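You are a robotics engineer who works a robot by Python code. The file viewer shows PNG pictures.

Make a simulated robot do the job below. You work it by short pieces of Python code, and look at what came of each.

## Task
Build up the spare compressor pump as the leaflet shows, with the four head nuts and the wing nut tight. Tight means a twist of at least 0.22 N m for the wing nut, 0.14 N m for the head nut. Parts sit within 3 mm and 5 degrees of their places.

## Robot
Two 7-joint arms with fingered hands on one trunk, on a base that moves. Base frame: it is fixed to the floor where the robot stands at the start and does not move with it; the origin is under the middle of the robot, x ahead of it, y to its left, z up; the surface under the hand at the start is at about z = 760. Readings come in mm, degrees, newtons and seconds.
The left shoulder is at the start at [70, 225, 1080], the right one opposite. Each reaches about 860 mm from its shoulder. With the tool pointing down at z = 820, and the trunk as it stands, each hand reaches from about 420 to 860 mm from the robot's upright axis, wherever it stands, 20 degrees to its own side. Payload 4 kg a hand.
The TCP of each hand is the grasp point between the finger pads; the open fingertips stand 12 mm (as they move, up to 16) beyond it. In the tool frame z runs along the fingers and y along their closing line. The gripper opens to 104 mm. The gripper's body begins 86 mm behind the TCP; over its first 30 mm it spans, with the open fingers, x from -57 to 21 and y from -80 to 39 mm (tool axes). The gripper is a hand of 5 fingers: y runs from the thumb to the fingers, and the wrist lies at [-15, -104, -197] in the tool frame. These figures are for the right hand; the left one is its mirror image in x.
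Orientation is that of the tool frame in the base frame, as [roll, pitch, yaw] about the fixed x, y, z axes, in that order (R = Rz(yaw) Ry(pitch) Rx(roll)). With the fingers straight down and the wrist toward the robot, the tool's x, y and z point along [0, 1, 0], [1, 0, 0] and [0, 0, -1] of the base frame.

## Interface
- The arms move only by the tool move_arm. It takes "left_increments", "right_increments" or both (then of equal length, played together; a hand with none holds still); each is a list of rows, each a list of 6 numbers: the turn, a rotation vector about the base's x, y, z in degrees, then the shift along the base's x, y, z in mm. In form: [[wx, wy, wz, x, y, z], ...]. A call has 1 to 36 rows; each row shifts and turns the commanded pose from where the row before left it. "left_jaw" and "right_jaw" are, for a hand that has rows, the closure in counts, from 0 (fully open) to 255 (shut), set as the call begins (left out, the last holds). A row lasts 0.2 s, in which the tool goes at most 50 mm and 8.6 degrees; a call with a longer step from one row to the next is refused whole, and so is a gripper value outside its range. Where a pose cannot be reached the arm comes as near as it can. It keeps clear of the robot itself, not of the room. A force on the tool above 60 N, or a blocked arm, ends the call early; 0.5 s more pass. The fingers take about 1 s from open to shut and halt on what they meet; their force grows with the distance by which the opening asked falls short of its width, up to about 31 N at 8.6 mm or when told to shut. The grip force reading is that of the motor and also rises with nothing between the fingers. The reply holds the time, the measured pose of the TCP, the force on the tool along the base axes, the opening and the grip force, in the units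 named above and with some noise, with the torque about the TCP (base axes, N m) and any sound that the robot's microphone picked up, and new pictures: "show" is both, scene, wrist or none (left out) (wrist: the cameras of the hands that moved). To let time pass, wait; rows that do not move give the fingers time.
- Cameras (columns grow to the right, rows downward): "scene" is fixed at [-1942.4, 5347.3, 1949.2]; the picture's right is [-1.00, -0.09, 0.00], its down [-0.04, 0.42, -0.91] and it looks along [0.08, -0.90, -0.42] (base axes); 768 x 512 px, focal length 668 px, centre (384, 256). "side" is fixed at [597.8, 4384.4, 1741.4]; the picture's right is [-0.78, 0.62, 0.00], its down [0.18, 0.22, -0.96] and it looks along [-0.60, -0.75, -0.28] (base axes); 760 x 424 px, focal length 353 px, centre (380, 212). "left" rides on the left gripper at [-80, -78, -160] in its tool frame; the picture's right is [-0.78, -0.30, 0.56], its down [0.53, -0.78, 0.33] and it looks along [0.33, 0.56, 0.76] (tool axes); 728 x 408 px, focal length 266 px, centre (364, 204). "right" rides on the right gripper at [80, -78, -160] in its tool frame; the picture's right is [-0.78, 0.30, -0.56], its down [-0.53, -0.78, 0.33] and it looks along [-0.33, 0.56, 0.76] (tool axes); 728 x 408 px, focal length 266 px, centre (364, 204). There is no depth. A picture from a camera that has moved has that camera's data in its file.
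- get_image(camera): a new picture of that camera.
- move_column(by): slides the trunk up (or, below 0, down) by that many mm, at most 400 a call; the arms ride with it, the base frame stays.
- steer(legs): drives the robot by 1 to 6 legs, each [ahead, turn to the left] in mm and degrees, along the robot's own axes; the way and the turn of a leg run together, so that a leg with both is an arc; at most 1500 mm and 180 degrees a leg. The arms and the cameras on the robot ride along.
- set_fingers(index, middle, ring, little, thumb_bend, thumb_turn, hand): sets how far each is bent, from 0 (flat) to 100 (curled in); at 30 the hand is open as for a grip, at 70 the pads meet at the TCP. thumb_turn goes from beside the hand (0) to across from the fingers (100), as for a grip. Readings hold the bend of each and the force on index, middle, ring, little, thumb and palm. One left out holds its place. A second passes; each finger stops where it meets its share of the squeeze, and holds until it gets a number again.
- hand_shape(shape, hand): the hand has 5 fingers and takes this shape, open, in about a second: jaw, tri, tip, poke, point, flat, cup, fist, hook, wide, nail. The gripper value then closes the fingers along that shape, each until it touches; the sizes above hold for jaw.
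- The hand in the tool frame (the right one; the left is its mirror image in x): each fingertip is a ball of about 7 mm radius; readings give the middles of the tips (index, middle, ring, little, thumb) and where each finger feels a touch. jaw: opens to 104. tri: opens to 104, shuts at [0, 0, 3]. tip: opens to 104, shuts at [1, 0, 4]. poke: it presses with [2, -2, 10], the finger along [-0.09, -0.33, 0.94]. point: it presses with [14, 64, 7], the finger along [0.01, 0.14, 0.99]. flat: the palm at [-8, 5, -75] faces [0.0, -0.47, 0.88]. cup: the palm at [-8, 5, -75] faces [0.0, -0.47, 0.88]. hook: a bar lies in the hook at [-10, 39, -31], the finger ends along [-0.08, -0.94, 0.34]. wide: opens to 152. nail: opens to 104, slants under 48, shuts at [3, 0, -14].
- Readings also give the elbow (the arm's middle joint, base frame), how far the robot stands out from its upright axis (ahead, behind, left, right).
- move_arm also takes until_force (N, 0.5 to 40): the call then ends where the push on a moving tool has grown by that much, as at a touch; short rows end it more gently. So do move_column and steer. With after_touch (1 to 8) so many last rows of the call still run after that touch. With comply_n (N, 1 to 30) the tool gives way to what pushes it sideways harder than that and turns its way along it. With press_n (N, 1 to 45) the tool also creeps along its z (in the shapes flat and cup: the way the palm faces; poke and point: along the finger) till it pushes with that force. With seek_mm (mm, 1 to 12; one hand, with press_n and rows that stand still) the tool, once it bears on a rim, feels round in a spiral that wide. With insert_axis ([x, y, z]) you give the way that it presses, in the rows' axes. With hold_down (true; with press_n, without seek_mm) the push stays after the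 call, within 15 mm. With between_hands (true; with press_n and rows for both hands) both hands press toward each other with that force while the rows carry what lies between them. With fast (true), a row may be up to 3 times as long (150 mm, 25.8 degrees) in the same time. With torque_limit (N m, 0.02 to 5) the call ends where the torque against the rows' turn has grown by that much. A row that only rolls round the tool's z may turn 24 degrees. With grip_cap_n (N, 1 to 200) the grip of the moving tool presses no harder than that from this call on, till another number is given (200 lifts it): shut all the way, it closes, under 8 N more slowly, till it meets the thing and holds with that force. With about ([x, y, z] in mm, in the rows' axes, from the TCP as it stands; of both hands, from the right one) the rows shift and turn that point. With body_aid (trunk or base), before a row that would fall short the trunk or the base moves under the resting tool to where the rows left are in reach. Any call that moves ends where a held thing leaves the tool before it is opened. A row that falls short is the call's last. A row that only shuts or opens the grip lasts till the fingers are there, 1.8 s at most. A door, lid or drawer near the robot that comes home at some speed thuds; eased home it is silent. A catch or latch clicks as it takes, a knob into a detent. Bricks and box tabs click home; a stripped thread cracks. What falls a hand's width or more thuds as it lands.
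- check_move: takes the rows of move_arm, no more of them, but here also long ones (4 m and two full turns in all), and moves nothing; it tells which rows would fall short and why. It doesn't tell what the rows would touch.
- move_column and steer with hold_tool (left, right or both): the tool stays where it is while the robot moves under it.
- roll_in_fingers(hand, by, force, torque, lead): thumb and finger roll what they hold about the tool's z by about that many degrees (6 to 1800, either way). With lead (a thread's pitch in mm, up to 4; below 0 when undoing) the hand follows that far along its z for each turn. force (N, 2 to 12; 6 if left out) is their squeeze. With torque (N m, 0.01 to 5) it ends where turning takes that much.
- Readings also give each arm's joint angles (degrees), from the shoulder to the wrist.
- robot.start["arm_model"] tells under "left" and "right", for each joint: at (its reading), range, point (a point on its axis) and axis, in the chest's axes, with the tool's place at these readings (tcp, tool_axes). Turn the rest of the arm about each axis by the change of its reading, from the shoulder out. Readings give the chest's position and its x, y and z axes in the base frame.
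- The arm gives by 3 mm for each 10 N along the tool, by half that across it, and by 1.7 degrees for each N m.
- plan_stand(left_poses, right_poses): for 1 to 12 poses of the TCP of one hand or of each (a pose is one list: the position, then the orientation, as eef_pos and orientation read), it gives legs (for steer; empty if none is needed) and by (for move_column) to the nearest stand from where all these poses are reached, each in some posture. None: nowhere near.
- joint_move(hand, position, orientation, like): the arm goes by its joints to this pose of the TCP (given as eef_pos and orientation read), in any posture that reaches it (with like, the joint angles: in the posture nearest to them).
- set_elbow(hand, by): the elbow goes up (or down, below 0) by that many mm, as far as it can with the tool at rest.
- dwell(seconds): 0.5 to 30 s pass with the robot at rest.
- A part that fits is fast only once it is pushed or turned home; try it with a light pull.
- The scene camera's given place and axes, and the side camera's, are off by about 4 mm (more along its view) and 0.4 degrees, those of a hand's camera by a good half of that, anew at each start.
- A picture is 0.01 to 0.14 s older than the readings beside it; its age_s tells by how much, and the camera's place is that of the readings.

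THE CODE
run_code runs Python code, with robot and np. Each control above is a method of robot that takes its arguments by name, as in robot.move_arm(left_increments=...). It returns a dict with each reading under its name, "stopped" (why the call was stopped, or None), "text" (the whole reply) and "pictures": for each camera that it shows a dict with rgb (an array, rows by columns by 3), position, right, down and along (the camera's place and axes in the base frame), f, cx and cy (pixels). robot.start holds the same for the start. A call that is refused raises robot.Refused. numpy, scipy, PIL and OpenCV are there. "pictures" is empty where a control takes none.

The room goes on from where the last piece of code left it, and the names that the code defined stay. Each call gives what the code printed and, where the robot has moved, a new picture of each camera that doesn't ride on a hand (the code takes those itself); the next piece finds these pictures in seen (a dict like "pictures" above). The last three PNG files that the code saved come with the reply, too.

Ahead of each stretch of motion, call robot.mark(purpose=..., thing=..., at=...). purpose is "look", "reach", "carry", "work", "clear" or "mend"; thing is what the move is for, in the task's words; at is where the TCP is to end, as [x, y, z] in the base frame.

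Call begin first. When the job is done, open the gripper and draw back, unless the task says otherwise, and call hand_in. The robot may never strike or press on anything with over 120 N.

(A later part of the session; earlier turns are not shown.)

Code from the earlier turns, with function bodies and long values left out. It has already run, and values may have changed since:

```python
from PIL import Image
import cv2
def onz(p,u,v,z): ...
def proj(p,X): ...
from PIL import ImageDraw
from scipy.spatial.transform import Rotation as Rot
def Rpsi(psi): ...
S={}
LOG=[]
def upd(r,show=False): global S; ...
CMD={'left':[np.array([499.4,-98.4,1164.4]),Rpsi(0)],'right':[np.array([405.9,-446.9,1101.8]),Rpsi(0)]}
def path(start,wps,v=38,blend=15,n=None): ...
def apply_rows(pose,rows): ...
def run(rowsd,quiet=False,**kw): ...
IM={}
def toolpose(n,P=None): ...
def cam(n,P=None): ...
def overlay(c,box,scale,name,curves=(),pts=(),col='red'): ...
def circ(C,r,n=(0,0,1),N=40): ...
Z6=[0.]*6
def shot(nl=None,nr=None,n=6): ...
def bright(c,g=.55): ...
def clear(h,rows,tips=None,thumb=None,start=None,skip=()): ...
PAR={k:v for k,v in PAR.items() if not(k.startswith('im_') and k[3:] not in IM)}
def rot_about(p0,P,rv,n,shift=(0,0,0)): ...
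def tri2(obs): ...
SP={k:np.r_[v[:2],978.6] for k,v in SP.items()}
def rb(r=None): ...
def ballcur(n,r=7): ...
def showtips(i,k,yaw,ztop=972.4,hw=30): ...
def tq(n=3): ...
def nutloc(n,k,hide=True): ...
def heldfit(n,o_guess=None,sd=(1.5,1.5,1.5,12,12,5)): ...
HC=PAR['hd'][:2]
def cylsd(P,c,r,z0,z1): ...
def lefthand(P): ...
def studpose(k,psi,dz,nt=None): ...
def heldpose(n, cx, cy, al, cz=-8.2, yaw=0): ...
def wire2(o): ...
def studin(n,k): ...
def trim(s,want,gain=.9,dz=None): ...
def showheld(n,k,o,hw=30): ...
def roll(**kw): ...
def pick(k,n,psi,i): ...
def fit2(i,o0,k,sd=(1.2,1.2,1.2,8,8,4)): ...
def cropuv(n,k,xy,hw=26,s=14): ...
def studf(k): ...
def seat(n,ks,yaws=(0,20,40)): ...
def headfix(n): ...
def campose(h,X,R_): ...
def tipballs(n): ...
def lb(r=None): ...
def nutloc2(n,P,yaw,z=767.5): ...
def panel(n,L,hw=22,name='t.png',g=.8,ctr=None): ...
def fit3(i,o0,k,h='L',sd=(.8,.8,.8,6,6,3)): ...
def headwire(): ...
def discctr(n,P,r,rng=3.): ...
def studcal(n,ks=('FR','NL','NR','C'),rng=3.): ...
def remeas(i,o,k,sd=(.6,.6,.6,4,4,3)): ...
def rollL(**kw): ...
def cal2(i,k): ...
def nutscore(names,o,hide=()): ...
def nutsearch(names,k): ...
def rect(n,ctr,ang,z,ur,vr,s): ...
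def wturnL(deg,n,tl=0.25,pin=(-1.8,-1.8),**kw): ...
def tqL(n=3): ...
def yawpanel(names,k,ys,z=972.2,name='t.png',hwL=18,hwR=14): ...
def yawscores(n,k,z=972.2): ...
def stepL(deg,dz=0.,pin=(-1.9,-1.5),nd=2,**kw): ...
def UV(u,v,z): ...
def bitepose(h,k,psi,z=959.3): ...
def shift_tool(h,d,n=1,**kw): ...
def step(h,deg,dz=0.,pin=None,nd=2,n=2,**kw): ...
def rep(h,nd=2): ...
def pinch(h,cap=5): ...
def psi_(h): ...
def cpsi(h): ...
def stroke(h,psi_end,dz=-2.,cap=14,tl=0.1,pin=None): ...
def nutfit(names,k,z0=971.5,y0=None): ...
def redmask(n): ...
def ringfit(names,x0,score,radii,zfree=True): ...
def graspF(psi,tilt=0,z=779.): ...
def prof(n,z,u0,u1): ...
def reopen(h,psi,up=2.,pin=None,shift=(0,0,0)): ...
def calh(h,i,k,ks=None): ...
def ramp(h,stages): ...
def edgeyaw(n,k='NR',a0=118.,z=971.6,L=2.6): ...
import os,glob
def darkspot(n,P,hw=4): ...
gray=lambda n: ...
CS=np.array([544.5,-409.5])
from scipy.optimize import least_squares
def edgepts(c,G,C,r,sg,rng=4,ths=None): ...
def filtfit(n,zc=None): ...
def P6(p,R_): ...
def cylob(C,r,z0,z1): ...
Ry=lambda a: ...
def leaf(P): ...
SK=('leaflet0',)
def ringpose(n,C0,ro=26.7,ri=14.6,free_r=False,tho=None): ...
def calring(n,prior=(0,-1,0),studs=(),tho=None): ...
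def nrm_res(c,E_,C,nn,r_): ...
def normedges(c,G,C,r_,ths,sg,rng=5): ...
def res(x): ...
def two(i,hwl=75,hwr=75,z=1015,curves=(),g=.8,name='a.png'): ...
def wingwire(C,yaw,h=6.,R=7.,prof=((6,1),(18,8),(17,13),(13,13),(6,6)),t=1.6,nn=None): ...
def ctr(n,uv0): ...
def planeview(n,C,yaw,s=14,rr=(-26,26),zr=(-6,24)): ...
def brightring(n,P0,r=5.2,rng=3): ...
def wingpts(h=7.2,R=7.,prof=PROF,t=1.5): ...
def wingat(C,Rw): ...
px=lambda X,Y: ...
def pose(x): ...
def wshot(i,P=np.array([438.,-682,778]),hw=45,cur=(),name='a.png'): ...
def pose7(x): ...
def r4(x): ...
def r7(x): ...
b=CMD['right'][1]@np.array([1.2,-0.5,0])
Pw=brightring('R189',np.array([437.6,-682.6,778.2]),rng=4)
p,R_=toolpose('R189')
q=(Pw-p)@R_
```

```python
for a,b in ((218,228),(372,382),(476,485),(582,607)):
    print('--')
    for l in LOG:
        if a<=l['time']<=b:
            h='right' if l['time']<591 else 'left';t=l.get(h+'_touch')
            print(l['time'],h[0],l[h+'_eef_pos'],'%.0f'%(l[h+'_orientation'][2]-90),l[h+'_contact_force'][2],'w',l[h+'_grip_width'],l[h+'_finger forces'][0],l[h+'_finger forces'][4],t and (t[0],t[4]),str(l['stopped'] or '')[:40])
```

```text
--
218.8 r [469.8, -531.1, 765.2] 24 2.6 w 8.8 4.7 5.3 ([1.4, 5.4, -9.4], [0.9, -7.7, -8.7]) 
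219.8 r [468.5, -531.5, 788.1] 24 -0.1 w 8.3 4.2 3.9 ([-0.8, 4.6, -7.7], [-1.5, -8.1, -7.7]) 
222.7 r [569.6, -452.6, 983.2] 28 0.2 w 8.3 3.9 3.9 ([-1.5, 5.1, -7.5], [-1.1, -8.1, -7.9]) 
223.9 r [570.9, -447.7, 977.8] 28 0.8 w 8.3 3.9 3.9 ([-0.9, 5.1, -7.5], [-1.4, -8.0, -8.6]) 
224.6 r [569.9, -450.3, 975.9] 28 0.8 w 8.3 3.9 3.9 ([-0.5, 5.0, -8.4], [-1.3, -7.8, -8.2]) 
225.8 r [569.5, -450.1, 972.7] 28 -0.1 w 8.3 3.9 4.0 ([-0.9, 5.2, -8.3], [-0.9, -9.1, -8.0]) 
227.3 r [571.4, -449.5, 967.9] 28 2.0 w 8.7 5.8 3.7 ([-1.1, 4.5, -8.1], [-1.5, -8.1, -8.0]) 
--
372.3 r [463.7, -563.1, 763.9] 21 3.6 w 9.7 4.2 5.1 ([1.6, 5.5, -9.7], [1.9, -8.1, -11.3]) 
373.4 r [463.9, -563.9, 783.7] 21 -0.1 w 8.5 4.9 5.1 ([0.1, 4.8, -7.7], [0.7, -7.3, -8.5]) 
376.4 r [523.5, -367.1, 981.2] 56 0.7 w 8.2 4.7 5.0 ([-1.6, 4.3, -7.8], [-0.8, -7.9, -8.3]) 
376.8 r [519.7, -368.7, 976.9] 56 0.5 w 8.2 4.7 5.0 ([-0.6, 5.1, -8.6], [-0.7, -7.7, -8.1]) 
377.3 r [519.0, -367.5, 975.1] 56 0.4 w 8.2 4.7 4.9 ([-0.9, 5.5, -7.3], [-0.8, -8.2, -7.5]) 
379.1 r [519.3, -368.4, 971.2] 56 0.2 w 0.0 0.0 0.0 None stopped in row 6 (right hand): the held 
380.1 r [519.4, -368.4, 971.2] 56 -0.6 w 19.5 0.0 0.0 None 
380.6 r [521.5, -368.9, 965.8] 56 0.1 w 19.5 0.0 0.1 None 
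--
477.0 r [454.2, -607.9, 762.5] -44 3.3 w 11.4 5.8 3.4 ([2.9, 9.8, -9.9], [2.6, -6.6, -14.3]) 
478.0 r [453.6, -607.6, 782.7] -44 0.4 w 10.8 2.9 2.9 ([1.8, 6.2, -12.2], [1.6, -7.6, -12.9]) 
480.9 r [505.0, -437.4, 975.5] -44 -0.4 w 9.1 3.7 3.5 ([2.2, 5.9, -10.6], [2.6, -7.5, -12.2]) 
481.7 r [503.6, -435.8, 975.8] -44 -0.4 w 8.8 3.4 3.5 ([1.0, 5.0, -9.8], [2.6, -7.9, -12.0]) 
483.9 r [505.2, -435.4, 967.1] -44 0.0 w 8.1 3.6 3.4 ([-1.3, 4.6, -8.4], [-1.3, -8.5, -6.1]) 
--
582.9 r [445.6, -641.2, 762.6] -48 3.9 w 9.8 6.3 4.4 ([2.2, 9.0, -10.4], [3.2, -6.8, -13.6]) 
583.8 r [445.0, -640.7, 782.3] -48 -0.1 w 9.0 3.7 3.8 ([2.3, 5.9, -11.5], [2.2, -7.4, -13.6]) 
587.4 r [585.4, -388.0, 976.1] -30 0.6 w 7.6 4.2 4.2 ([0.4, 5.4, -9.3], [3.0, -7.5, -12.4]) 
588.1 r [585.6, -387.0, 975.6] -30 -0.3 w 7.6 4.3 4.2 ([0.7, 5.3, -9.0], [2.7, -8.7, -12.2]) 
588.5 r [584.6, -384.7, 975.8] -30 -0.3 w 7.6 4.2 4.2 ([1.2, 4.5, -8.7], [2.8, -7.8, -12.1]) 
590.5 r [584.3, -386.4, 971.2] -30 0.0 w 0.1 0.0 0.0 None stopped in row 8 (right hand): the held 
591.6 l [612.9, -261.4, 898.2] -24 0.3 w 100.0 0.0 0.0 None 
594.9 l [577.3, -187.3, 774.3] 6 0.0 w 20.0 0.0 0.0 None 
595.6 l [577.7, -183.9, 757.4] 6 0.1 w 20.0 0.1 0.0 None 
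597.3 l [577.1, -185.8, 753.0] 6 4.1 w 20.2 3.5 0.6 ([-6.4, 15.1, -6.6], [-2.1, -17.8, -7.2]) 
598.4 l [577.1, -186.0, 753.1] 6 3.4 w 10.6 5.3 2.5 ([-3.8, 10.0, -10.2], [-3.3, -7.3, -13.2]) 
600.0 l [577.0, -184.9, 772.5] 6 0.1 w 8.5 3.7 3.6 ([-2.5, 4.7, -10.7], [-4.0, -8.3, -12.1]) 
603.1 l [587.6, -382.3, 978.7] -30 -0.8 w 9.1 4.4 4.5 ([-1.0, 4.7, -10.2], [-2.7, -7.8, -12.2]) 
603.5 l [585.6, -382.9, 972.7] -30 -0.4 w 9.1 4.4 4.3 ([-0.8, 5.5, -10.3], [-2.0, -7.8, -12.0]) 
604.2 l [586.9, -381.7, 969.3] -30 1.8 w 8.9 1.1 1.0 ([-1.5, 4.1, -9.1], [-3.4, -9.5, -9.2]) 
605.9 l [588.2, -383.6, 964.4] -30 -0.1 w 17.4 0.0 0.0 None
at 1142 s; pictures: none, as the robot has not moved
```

```python
WIN=np.array([2.3,-2.0,-2.2])
Rw_=Rpsi(-15);tgt=np.r_[544.0,-410.6,1037.5]-Rw_@WIN;p0=CMD['right'][0];print(tgt)
wr=[(p0+[5,10,45],Rpsi(2)),(np.array([500,-540,1020.]),Rpsi(-10)),(tgt+[-6,-20,14],Rw_),(tgt,Rw_)]
rowsR=path(CMD['right'],wr,32,35);print(len(rowsR));clear('right',rowsR,skip=SK)
print(robot.check_move(right_increments=rowsR)['text'].split('\n')[0])
pose_=CMD['right']
for r_ in rowsR:
    pose_=apply_rows(pose_,[r_]);b=pose_[0]+pose_[1]@WIN
    if np.linalg.norm(b[:2]-CS)<150: print(np.round(b-np.r_[CS,1030.2]),end=' ')
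for psi in (-120,-100,-80,40,60,80):
    print(psi,robot.check_move(right_increments=[[0,0,-17,*map(float,tgt-p0)],[0,0,psi+15,0,0,0]])['text'].split('\n')[0][:110])
```

```text
[ 545.3 -413.3 1035.3]
16
right {'studs': (68, 14, [3, -14, -15]), 'table': (26, 0, [3, -14, -15]), 'head': (12, 15, [3, -14, -15]), 'filter': (26, 15, [3, -14, -15]), 'cstud': (11, 15, [3, -14, -15]), 'disc': (54, 15, [3, -14, -15]), 'cover': (23, 15, [3, -14, -15])}
every row is in reach
[ -50. -136.  -26.] [ -41. -113.   -9.] [-31. -87.   2.] [-21. -60.   9.] [-11. -33.  12.] [ -4. -11.   9.] [-0. -1.  7.] -120 every row is in reach
-100 every row is in reach
-80 every row is in reach
40 every row is in reach
60 every row is in reach
80 every row is in reach
at 1142 s; pictures: scene, side
```

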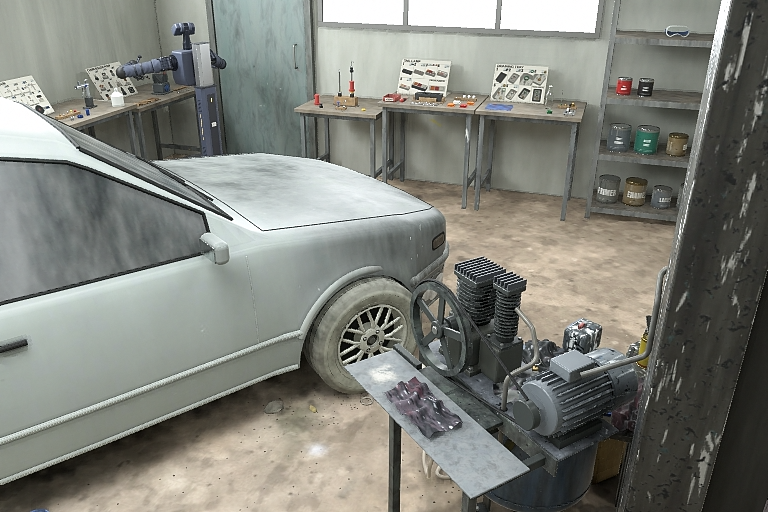

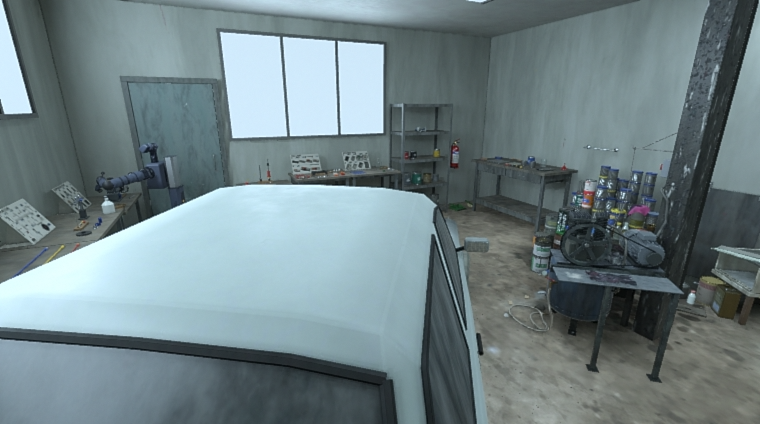

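```python
robot.mark(purpose='carry',thing='wing nut',at=[float(tgt[0]),float(tgt[1]),1023.])
run({'right':rowsR});rb()
shot(nl='L192',nr='R192',n=10)
two(192,hwl=45,hwr=45,z=1033,g=.75)
```

```text
right t 1145.7 pos [545.1, -411.9, 1034.7] cmd [ 545.3 -413.3 1035.3] rpy [179.9, 0.1, 75.1] F [-0.2, -0.5, -0.3] T [-0.01, -0.01, -0.02] 
  w 8.8 gf 3.2 [2.9, 0.0, 0.0, 0.0, 3.0, 0.0] q [85.5, 31.2, -59.3, 101.0, 62.3, -94.0, 45.4] el [218.1, -556.9, 1085.2] chest z 1095.9
  >> right_touch: [[1.3, 5.4, -7.6], -, -, -, [-0.1, -8.7, -8.1]] | right joints allow a turn about the tool's z of: [130.0, -120.0]
t 1145.7 pos [545.1, -411.9, 1034.7] yaw [179.9, 0.1, 75.1] F [-0.2, -0.5, -0.3] T [-0.01, -0.01, -0.02] w 8.8 gf 3.2 [2.9, 0.0, 0.0, 0.0, 3.0, 0.0] 
   tips [3.2, 11.0, -13.7] [3.4, -12.4, -16.7] touch [[1.3, 5.4, -7.6], None, None, None, [-0.1, -8.7, -8.1]] None
at 1146 s; pictures: scene, side, a.png
```

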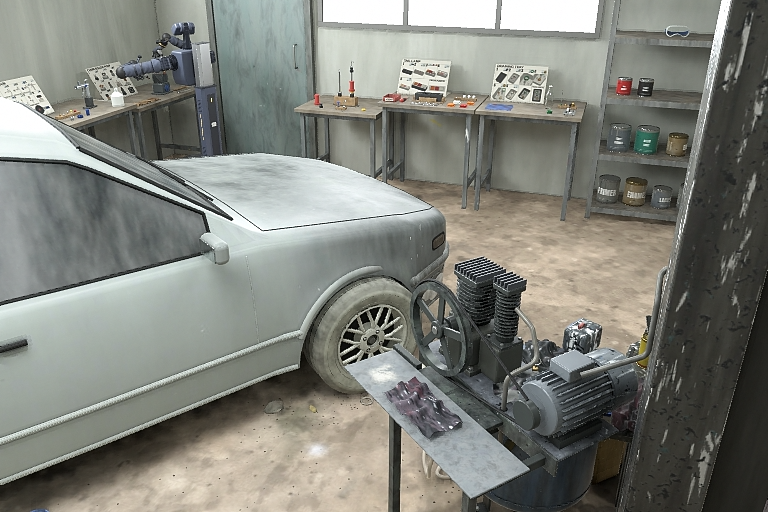

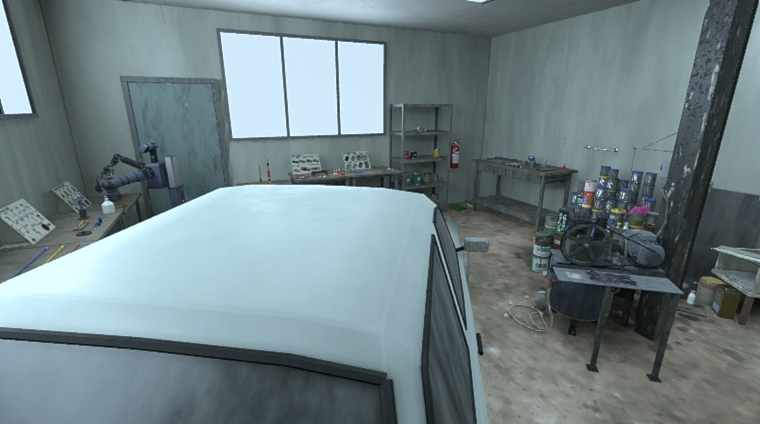

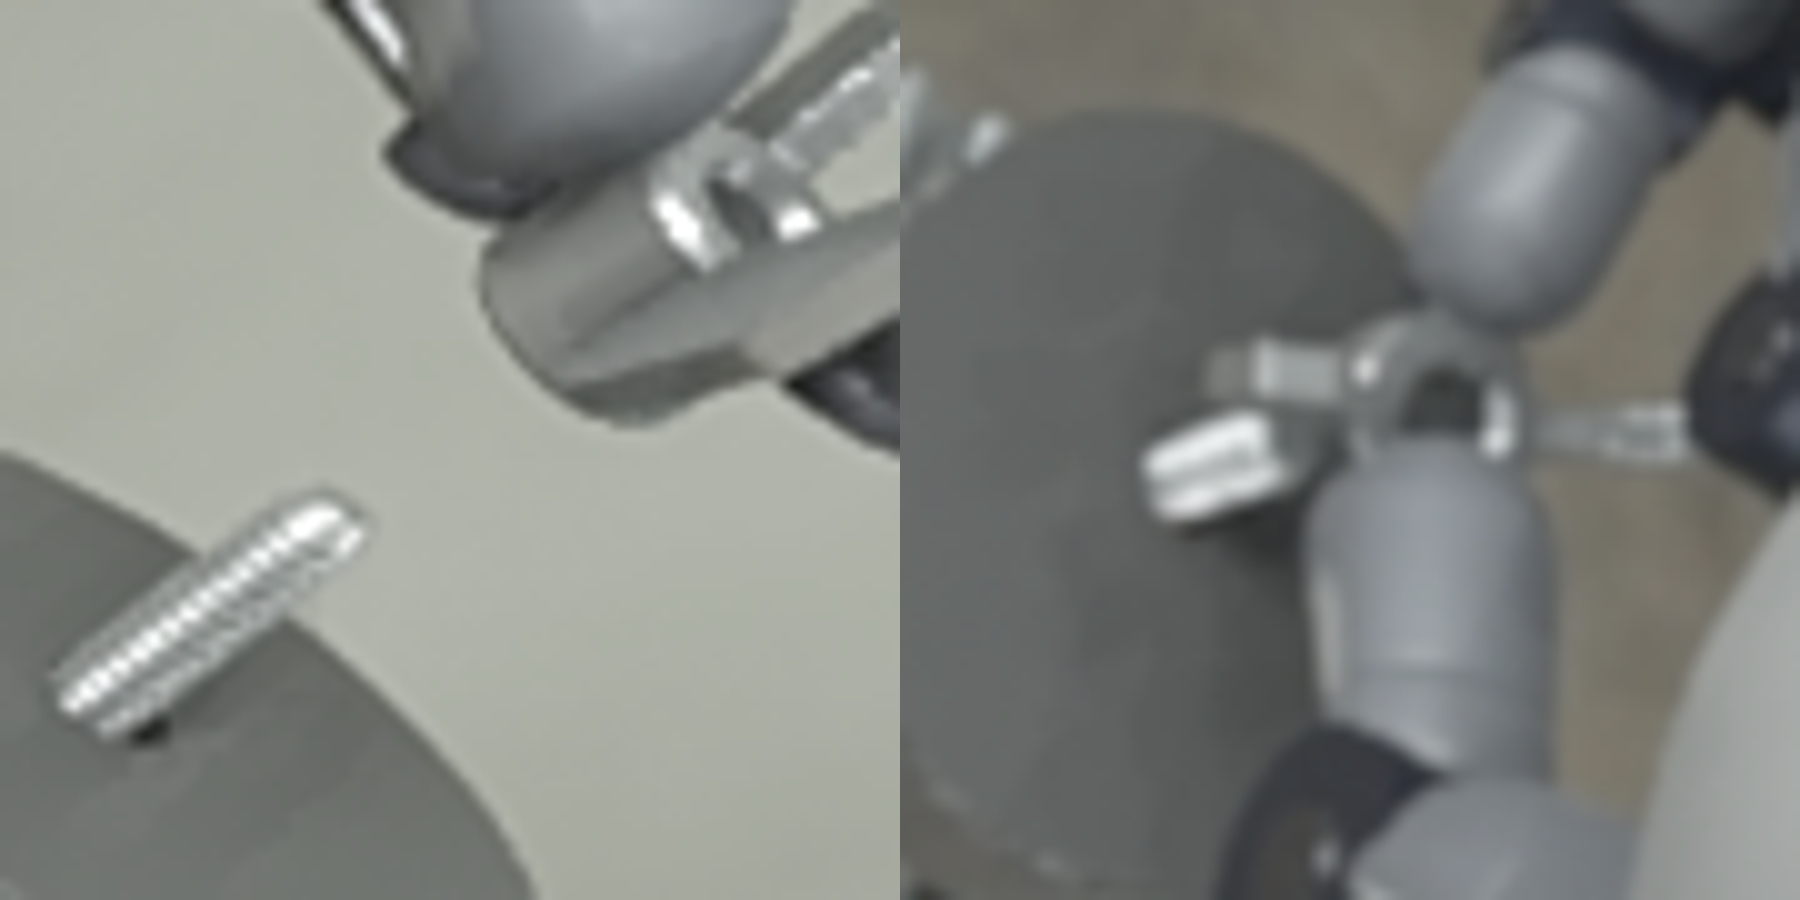

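```python
def org(n,hw,z):
    c=cam(n);u,v=proj(c,np.r_[HC,z]).astype(int);u=min(u,728-hw);v=max(v,hw);return np.array([u-hw,v-hw])
oL,oR=org('L192',45,1033),org('R192',45,1033);print(oL,oR)
def calpts(n,pts,prior=(0,0,0),extra_=()):
    def f(d):
        Q=dict(PAR);Q['im_'+n]=d;c=cam(n,Q);return np.r_[np.concatenate([(proj(c,P)-uv)/.3 for P,uv in pts]),(d-[*prior,0,0,0])/[1.5,1.5,1.5,.15,.15,.15]]
    s=least_squares(f,IM[n]['d'].copy());IM[n]['d']=s.x;print(n,np.round(s.x,2),np.round(s.fun[:2*len(pts)]*.3,1))
TIP=np.r_[HC,1029.7]
calpts('L192',[(TIP,oL+np.array([347,512])/10)],prior=IM['L181']['d'][:3])
IM['R192']['d']=np.array([0,-1.,0,0,0,0]);pts=studcal('R192',ks=['FL','NL'],rng=4)
cL,cR=cam('L192'),cam('R192');print('tip in R',(proj(cR,TIP)-oR)*10,'base in R',(proj(cR,np.r_[HC,1016.5])-oR)*10,'base in L',(proj(cL,np.r_[HC,1016.5])-oL)*10)
top=tri2([('L192',oL+np.array([742,205])/10),('R192',oR+np.array([545,402])/10)]);print('top',top,(proj(cL,top)-oL)*10,(proj(cR,top)-oR)*10)
def panel(i,cur,o=None,name='a.png',g=.75):
    W_=Image.new('RGB',(1800,900))
    for j,(n,o_) in enumerate([('L%d'%i,oL),('R%d'%i,oR)] if o is None else o):
        overlay(bright(cam(n),g),(o_[0],o_[1],o_[0]+90,o_[1]+90),10,'t_.png',cur);W_.paste(Image.open('t_.png'),(900*j,0))
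    W_.save(name);os.remove('t_.png')
Rw=Rot.from_euler('z',90,degrees=True).as_matrix()
panel(192,[(w@Rw.T+top-[0,0,8.5],'red') for w in wingpts(h=8.5,R=6.8)]+[(circ(TIP,2.5),'blue'),(circ(np.r_[HC,1016.5],3),'blue'),(np.array([np.r_[HC,1016],np.r_[HC,1052]]),'blue')])
```

```text
[619  38] [313 212]
L192 [-0.6  1.2  1.7 -0.   0.  -0. ] [ 0. -0.]
FL [ 8.  -2.6 -0.4] NL [10.  -3.8 -0.2] 
 R192 [ 0.3 -3.5  0.2 -0.   0.   0. ] res [-0.2 -0.1  0.3  0. ]
tip in R [383.9 460.2] base in R [290.7 491.9] base in L [115.5 689.1]
top [ 544.4 -411.2 1048.8] [741.2 201.3] [543.2 404.6]
at 1146 s; pictures: a.png
```

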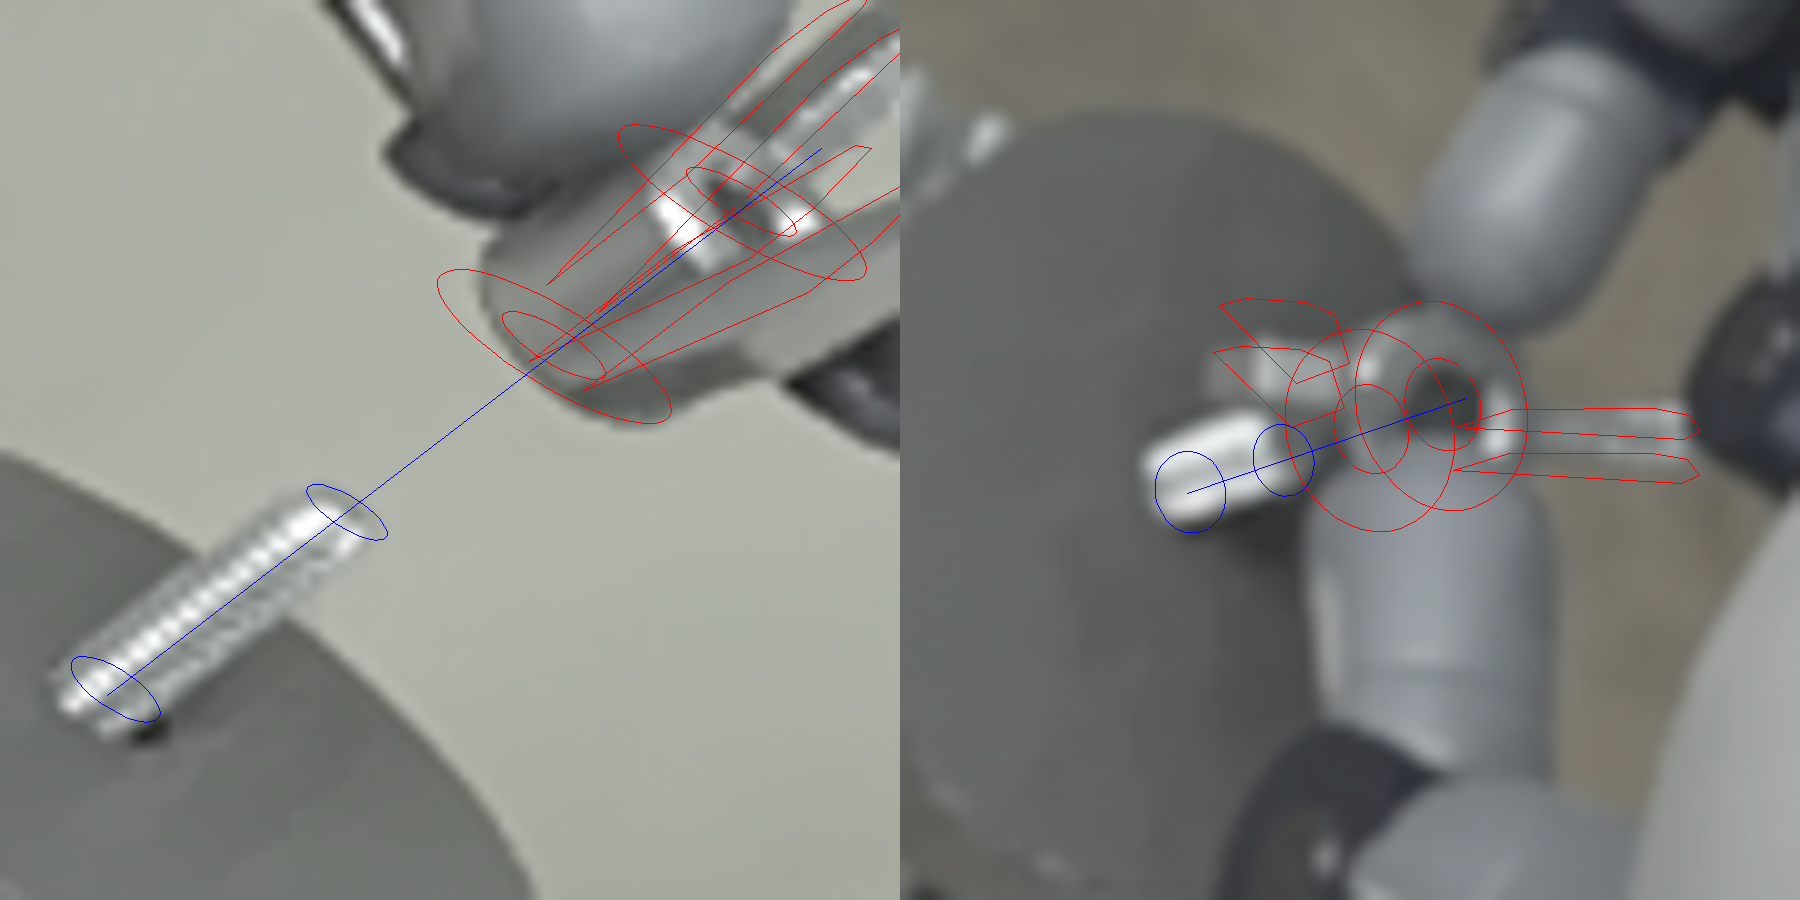

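```python
def rview(n,C,s=18,rr=(-24,24),zr=(-24,26),g=.8):
    c=cam(n);d=c['position']-C;a=np.degrees(np.arctan2(d[1],d[0]));e=np.array([-d[1],d[0],0]);e/=np.linalg.norm(e);up=np.cross(d/np.linalg.norm(d),e)
    U,V=np.meshgrid(np.arange(rr[0],rr[1],1/s),np.arange(zr[1],zr[0],-1/s));P=np.array(C)+U[...,None]*e+V[...,None]*up;uv=proj(c,P)-.5
    I=Image.fromarray(cv2.remap(bright(c,g)['rgb'],uv[...,0].astype(np.float32),uv[...,1].astype(np.float32),cv2.INTER_CUBIC));dr=ImageDraw.Draw(I)
    for x in range(int(np.ceil(rr[0]/5))*5,rr[1],5): X_=(x-rr[0])*s;dr.line([X_,0,X_,8],fill='yellow');dr.text((X_+2,8),str(x),fill='yellow')
    for y in range(int(np.ceil(zr[0]/5))*5,zr[1],5): Y_=(zr[1]-y)*s;dr.line([0,Y_,8,Y_],fill='yellow');dr.text((10,Y_-5),str(y),fill='yellow')
    def pj(P):
        r_=P-c['position'];nn=d/np.linalg.norm(d);Q=c['position']+r_*((-d@nn)/(r_@nn))[:,None]-C;return np.c_[(Q@e-rr[0])*s,(zr[1]-Q@up)*s]
    return I,pj,e,a,np.degrees(np.arcsin(d[2]/np.linalg.norm(d)))
W_=Image.new('RGB',(1800,900))
for j,n in enumerate(['L192','R192']):
    I,pj,e,a,el=rview(n,np.r_[HC,1043.]);print(n,'az',a,'el',el,'right',e)
    dr=ImageDraw.Draw(I);q=pj(np.array([np.r_[HC,1010],np.r_[HC,1070]]));dr.line([tuple(x) for x in q],fill='blue');W_.paste(I,(900*j,0))
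W_.save('a.png')
```

```text
L192 az 77.59370878605608 el 12.42565899565522 right [-1.   0.2  0. ]
R192 az 118.34480606412674 el 54.41091683248252 right [-0.9 -0.5  0. ]
at 1146 s; pictures: a.png
```

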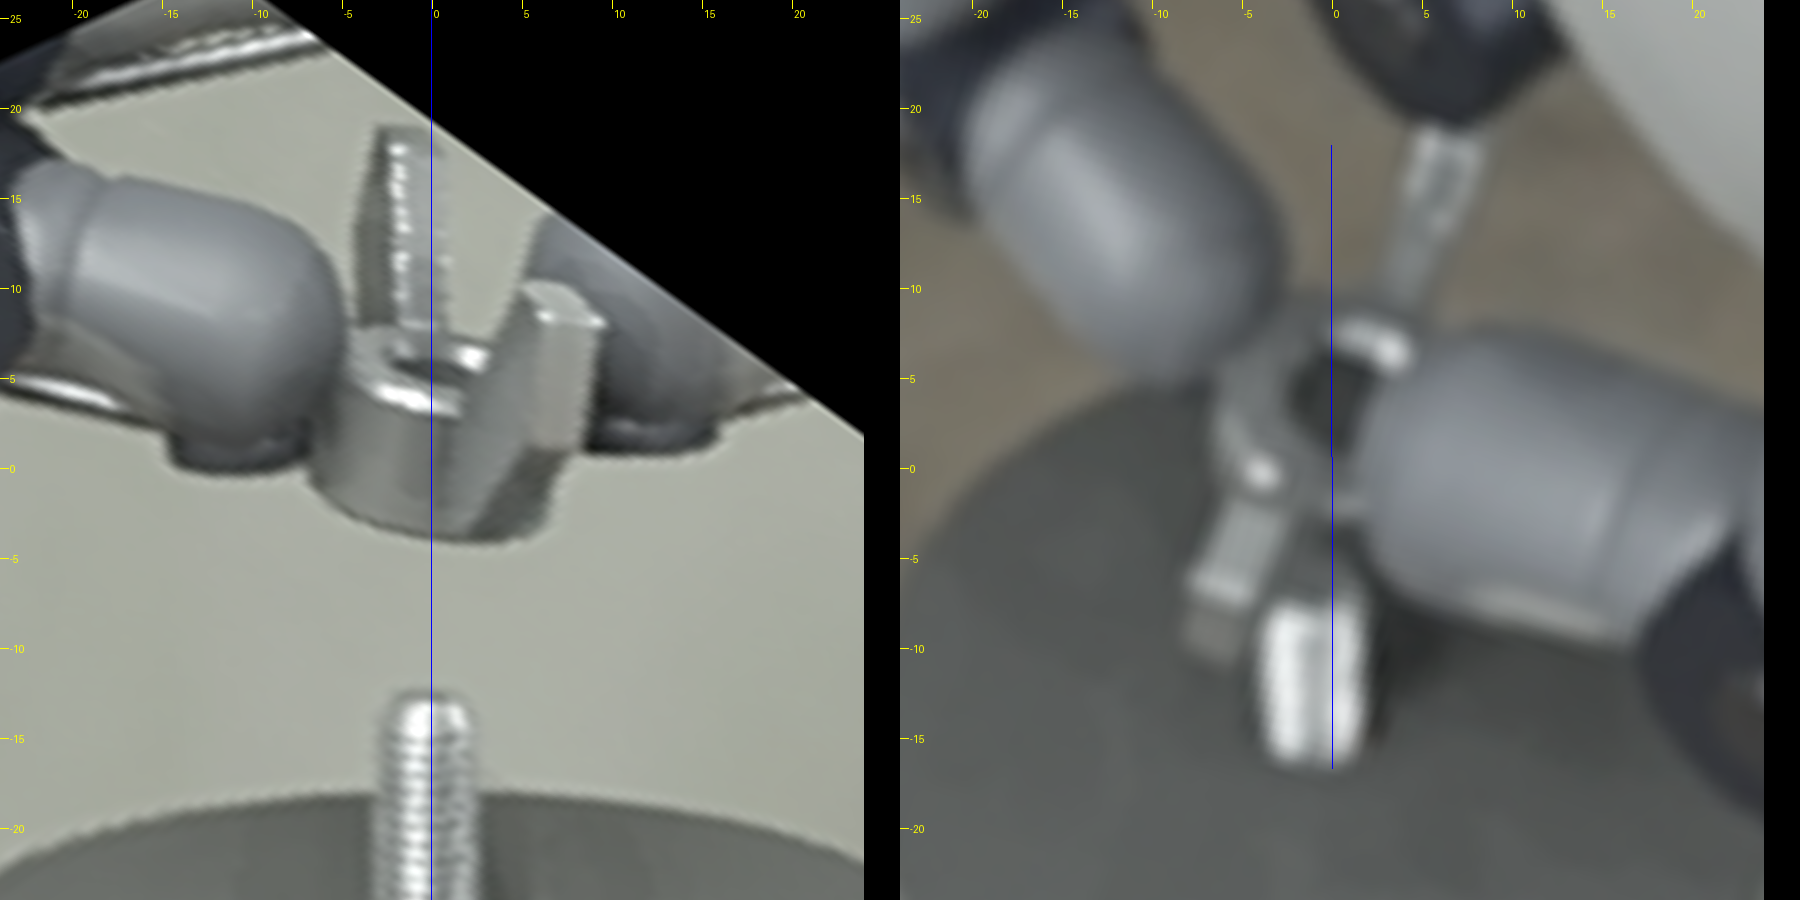

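```python
def rv2px(n,C,U,V):
    c=cam(n);d=c['position']-C;e=np.array([-d[1],d[0],0]);e/=np.linalg.norm(e);up=np.cross(d/np.linalg.norm(d),e);return proj(c,C+U*e+V*up)
Cc=np.r_[HC,1043.]
F={('L','top'):(0.6,5.8),('L','bot'):(-0.4,-1.7),('L','D'):(6.4,9.9),('L','E'):(-1.2,18.4),('L','tip'):(-0.15,-12.9),('R','top'):(0.5,4.2),('R','D'):(-6.1,-6.4),('R','tip'):(-0.9,-6.9),('R','E'):(6.5,17.3),('R','base'):(-1.0,-14.6)}
Fp={k:rv2px(k[0]+'192',Cc,*v) for k,v in F.items()}
calpts('L192',[(TIP,Fp['L','tip'])],prior=IM['L192']['d'][:3]);calpts('R192',[(TIP,Fp['R','tip']),(np.r_[HC,1015.8],Fp['R','base'])],prior=IM['R192']['d'][:3])
cc={'L':cam('L192'),'R':cam('R192')}
def wpose(x): return x[:3],(Rot.from_rotvec([x[4],x[5],0],degrees=True)*Rot.from_euler('z',x[3],degrees=True)).as_matrix()
def rs(x):
    C,Rw=wpose(x);M={'bot':[0,0,0],'top':[0,0,x[6]],'D':[x[7],0,x[8]],'E':[-x[7],0,x[8]]};out=[]
    for (h,k),uv in Fp.items():
        if k in M: out+=list((proj(cc[h],C+Rw@M[k])-uv)/({'L':.8,'R':.5}[h]*(3 if (h,k)==('R','E') else 1)))
    return np.array(out)
s=least_squares(rs,[*HC,1041,94,-5,-10,7.6,14.5,16]);print(np.round(s.x,1),np.round(s.fun,1));CB,RB=wpose(s.x);print('bottom-HC',CB[:2]-HC,'axis',RB[:,2])
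PROF=((6.3,0.3),(14.3,7.5),(17.8,14.6),(14.5,16.3),(6.0,7.6))
def wingpts(h=7.7,R=6.7,prof=None,t=1.5):
    prof=prof or PROF;W=[circ(np.zeros(3),R),circ(np.array([0,0,h]),R),circ(np.array([0,0,h]),3),circ(np.zeros(3),3)]
    for s_ in (1,-1):
        for tt in (t,-t): W.append(np.array([[s_*r,tt,z] for r,z in list(prof)+[prof[0]]]))
    return W
def rpanel(i,Cc,cur=(),name='a.png',s=18,rr=(-24,24),zr=(-24,26),hs='LR'):
    W_=Image.new('RGB',(1800,900))
    for j,h in enumerate(hs):
        n=h+str(i)
        if n not in IM: continue
        I,pj,e,a,el=rview(n,Cc,s,rr,zr);dr=ImageDraw.Draw(I)
        for w,col in cur: dr.line([tuple(x) for x in pj(w)],fill=col)
        W_.paste(I,(900*j,0))
    W_.save(name)
AX=(np.array([np.r_[HC,1010],np.r_[HC,1070]]),'blue')
rpanel(192,Cc,[AX]+[(w,'red') for w in wingat(CB,RB)])
```

```text
L192 [-0.7  1.2  1.7 -0.  -0.  -0. ] [0. 0.]
R192 [-0.3 -4.4 -0.5 -0.1 -0.   0. ] [-0.6  0.1  0.7 -0.1]
[ 544.3 -412.4 1041.1   93.4   -7.8   -9.5    8.1   15.    16.8] [ 1.   0.1 -0.3 -0.5 -0.1  1.6 -0.1 -0.2 -2.2 -0.1  1.7 -0.7  2.9  0.3]
bottom-HC [ 0.2 -1.6] axis [-0.2  0.1  1. ]
at 1146 s; pictures: a.png
```

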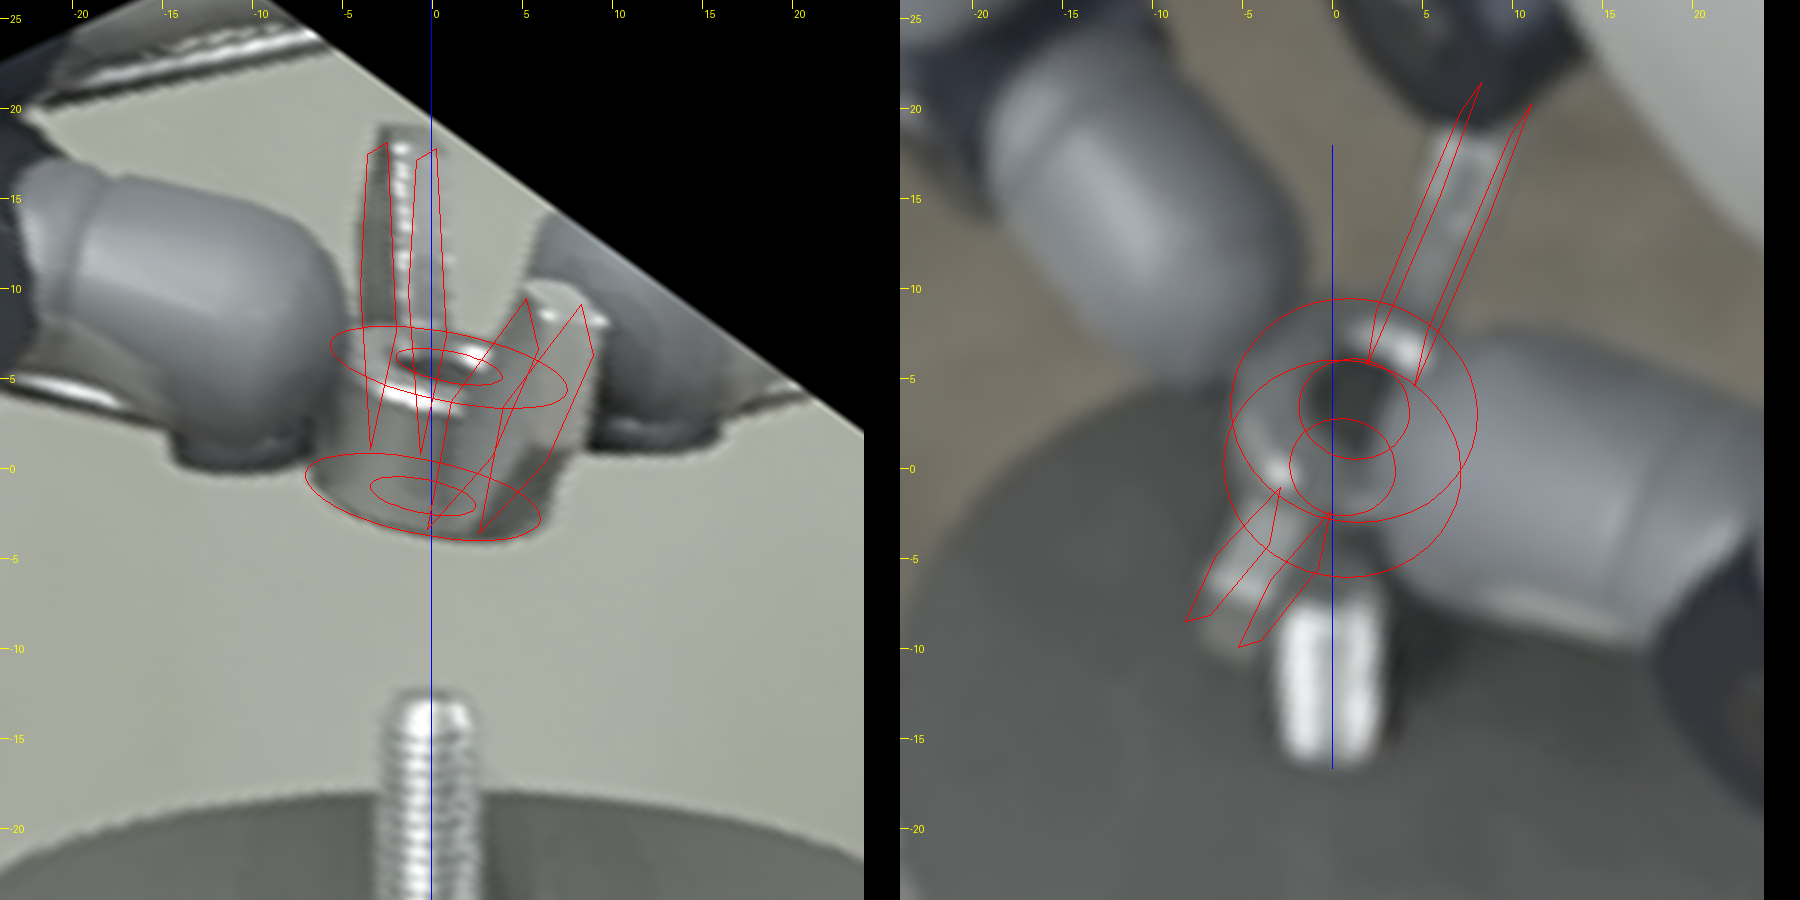

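```python
p,R_=toolpose('R192');rel=CB-p;print(rel@R_)
pc_=CMD['right'][0]
rows=rot_about(pc_,pc_+rel,[7.3,9.5,0],4,shift=(-0.2,1.6,-6.5))
run({'right':rows});rb()
shot(nl='L193',nr='R193',n=10)
def caltip(i,prev):
    for h in 'LR':
        n=h+str(i);IM[n]['d']=IM[h+str(prev)]['d'].copy()
caltip(193,192)
try: studcal('R193',ks=['FL','NL'],rng=4)
except Exception as e: print(e)
Cc=np.r_[HC,1037.];rpanel(193,Cc,[AX])
```

```text
[ 3.2 -2.3 -7.3]
right t 1147.5 pos [542.7, -411.8, 1027.3] cmd [ 543.9 -410.8 1028.3] rpy [-169.0, -4.6, 74.6] F [0.6, -0.1, 0.0] T [-0.01, -0.02, 0.0] 
  w 8.8 gf 3.5 [2.9, 0.1, 0.1, 0.0, 3.0, 0.0] q [85.8, 28.1, -58.0, 91.0, 70.7, -98.1, 42.1] el [231.4, -544.2, 1085.9] chest z 1095.8
  >> right_touch: [[0.9, 5.3, -9.9], -, -, -, [-0.2, -8.2, -8.0]] | right joints allow a turn about the tool's z of: [110.0, -100.0]
t 1147.5 pos [542.7, -411.8, 1027.3] yaw [-169.0, -4.6, 74.6] F [0.6, -0.1, 0.0] T [-0.01, -0.02, 0.0] w 8.8 gf 3.5 [2.9, 0.1, 0.1, 0.0, 3.0, 0.0] 
   tips [3.2, 11.0, -13.7] [3.4, -12.4, -16.7] touch [[0.9, 5.3, -9.9], None, None, None, [-0.2, -8.2, -8.0]] None
FL [ 5.4  2.6 -0.8] NL [3.6 4.  2.8] 
 R193 [ 0.4 -1.4 -0.6 -0.  -0.  -0.1] res [ 0.4  2.6 -0.3 -0.9]
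at 1148 s; pictures: scene, side, a.png
```

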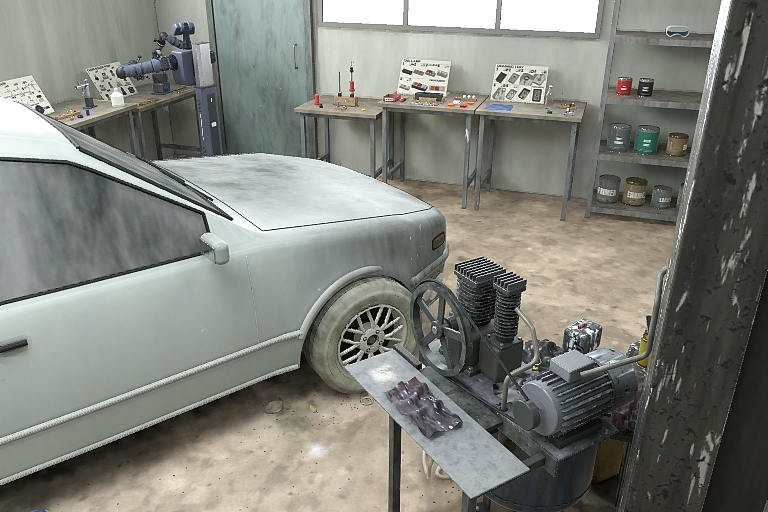

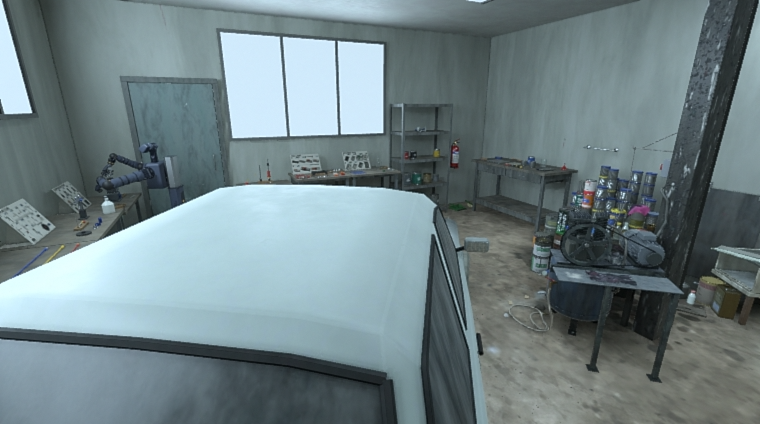

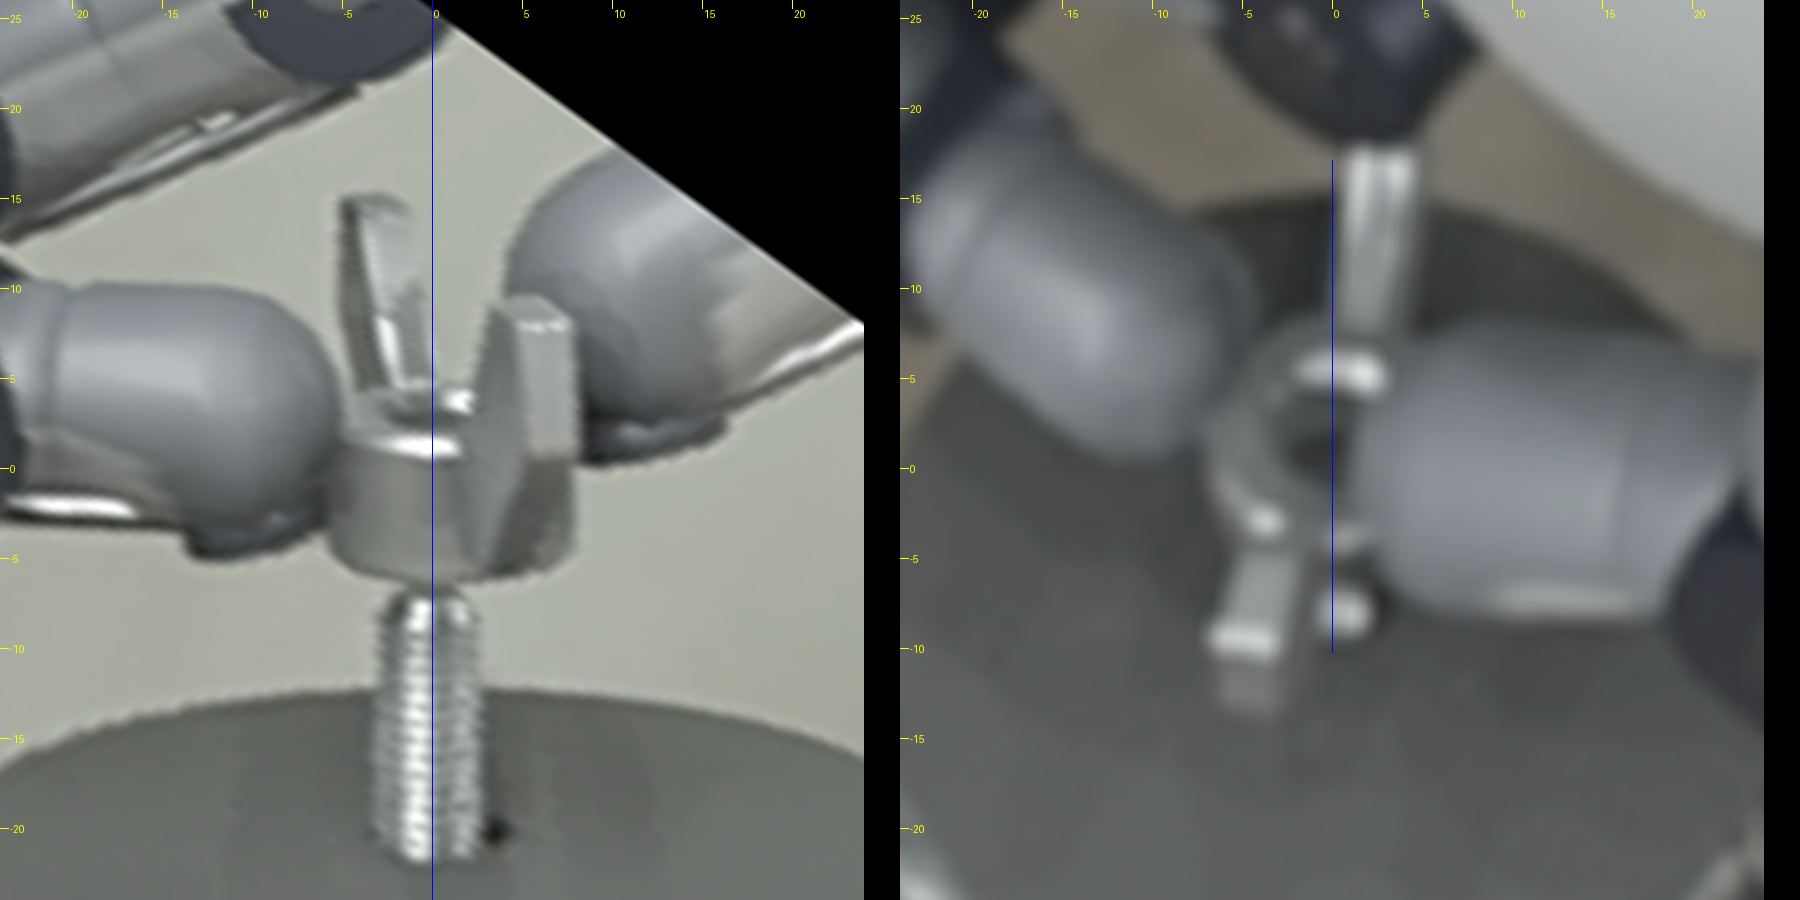

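```python
IM['R193']['d']=np.array([0,-1.5,0,0,0,0.]);studcal('R193',ks=['FL','NL'],rng=3)
def covercal(n,prior=(0,-1.5,0)):
    for it in range(2):
        c=cam(n);G=c['rgb'].astype(float).mean(2)
        E=normedges(c,G,np.r_[HC,1014.5],29.2,np.r_[np.arange(-75,-50,4),np.arange(-15,30,4)],1,4);E=E[E[:,2]>6]
        print(len(E),np.round([np.linalg.norm(onz(c,*e[:2],1014.5)[:2]-HC) for e in E],1),np.round(E[:,3]))
        break
covercal('R192');covercal('R193')
W_=Image.new('RGB',(1800,900))
for j,n in enumerate(['R192','R193']):
    c=cam(n);u,v=proj(c,np.r_[HC,1000]).astype(int)
    overlay(bright(c,.8),(u-80,v-70,u+70,v+80),6,'t_.png',[(circ(np.r_[HC,1014.5],29.3),'red'),(circ(np.r_[HC,1015.8],3),'blue'),(circ(TIP,2.5),'blue')]+[(circ(SP[k],3.5),'green') for k in SP]);W_.paste(Image.open('t_.png'),(900*j,0))
W_.save('a.png');os.remove('t_.png')
for n in ['R192','R193']: p,R_=toolpose(n);print(n,p,'nut bottom',p+R_@np.array([3.2,-2.3,-7.3])-np.r_[HC,1029.7])
```

```text
FL [ 5.3 -0.6 -2.4] NL [9.1 1.2 1.2] 
 R193 [ 0.1 -1.2 -0.5 -0.  -0.  -0.2] res [ 0.9  2.6 -0.7 -0.7]
17 [29.4 30.1 30.5 28.9 32.7 29.9 29.7 29.6 29.5 29.3 29.3 29.  28.8 28.8 28.9 29.  28.7] [-71. -67. -63. -59. -51. -15. -11.  -7.  -3.   1.   5.   9.  13.  17.  21.  25.  29.]
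19 [27.7 30.8 30.7 30.7 30.7 31.  32.3 30.  29.9 30.  29.6 29.6 29.4 29.6 28.8 28.9 29.  29.  28.9] [-75. -71. -67. -63. -59. -55. -51. -15. -11.  -7.  -3.   1.   5.   9.  13.  17.  21.  25.  29.]
R192 [ 545.7 -416.1 1033.8] nut bottom [ 0.2 -1.6 11.4]
R193 [ 544.2 -412.5 1026.3] nut bottom [-0.   1.   4.5]
at 1148 s; pictures: a.png
```

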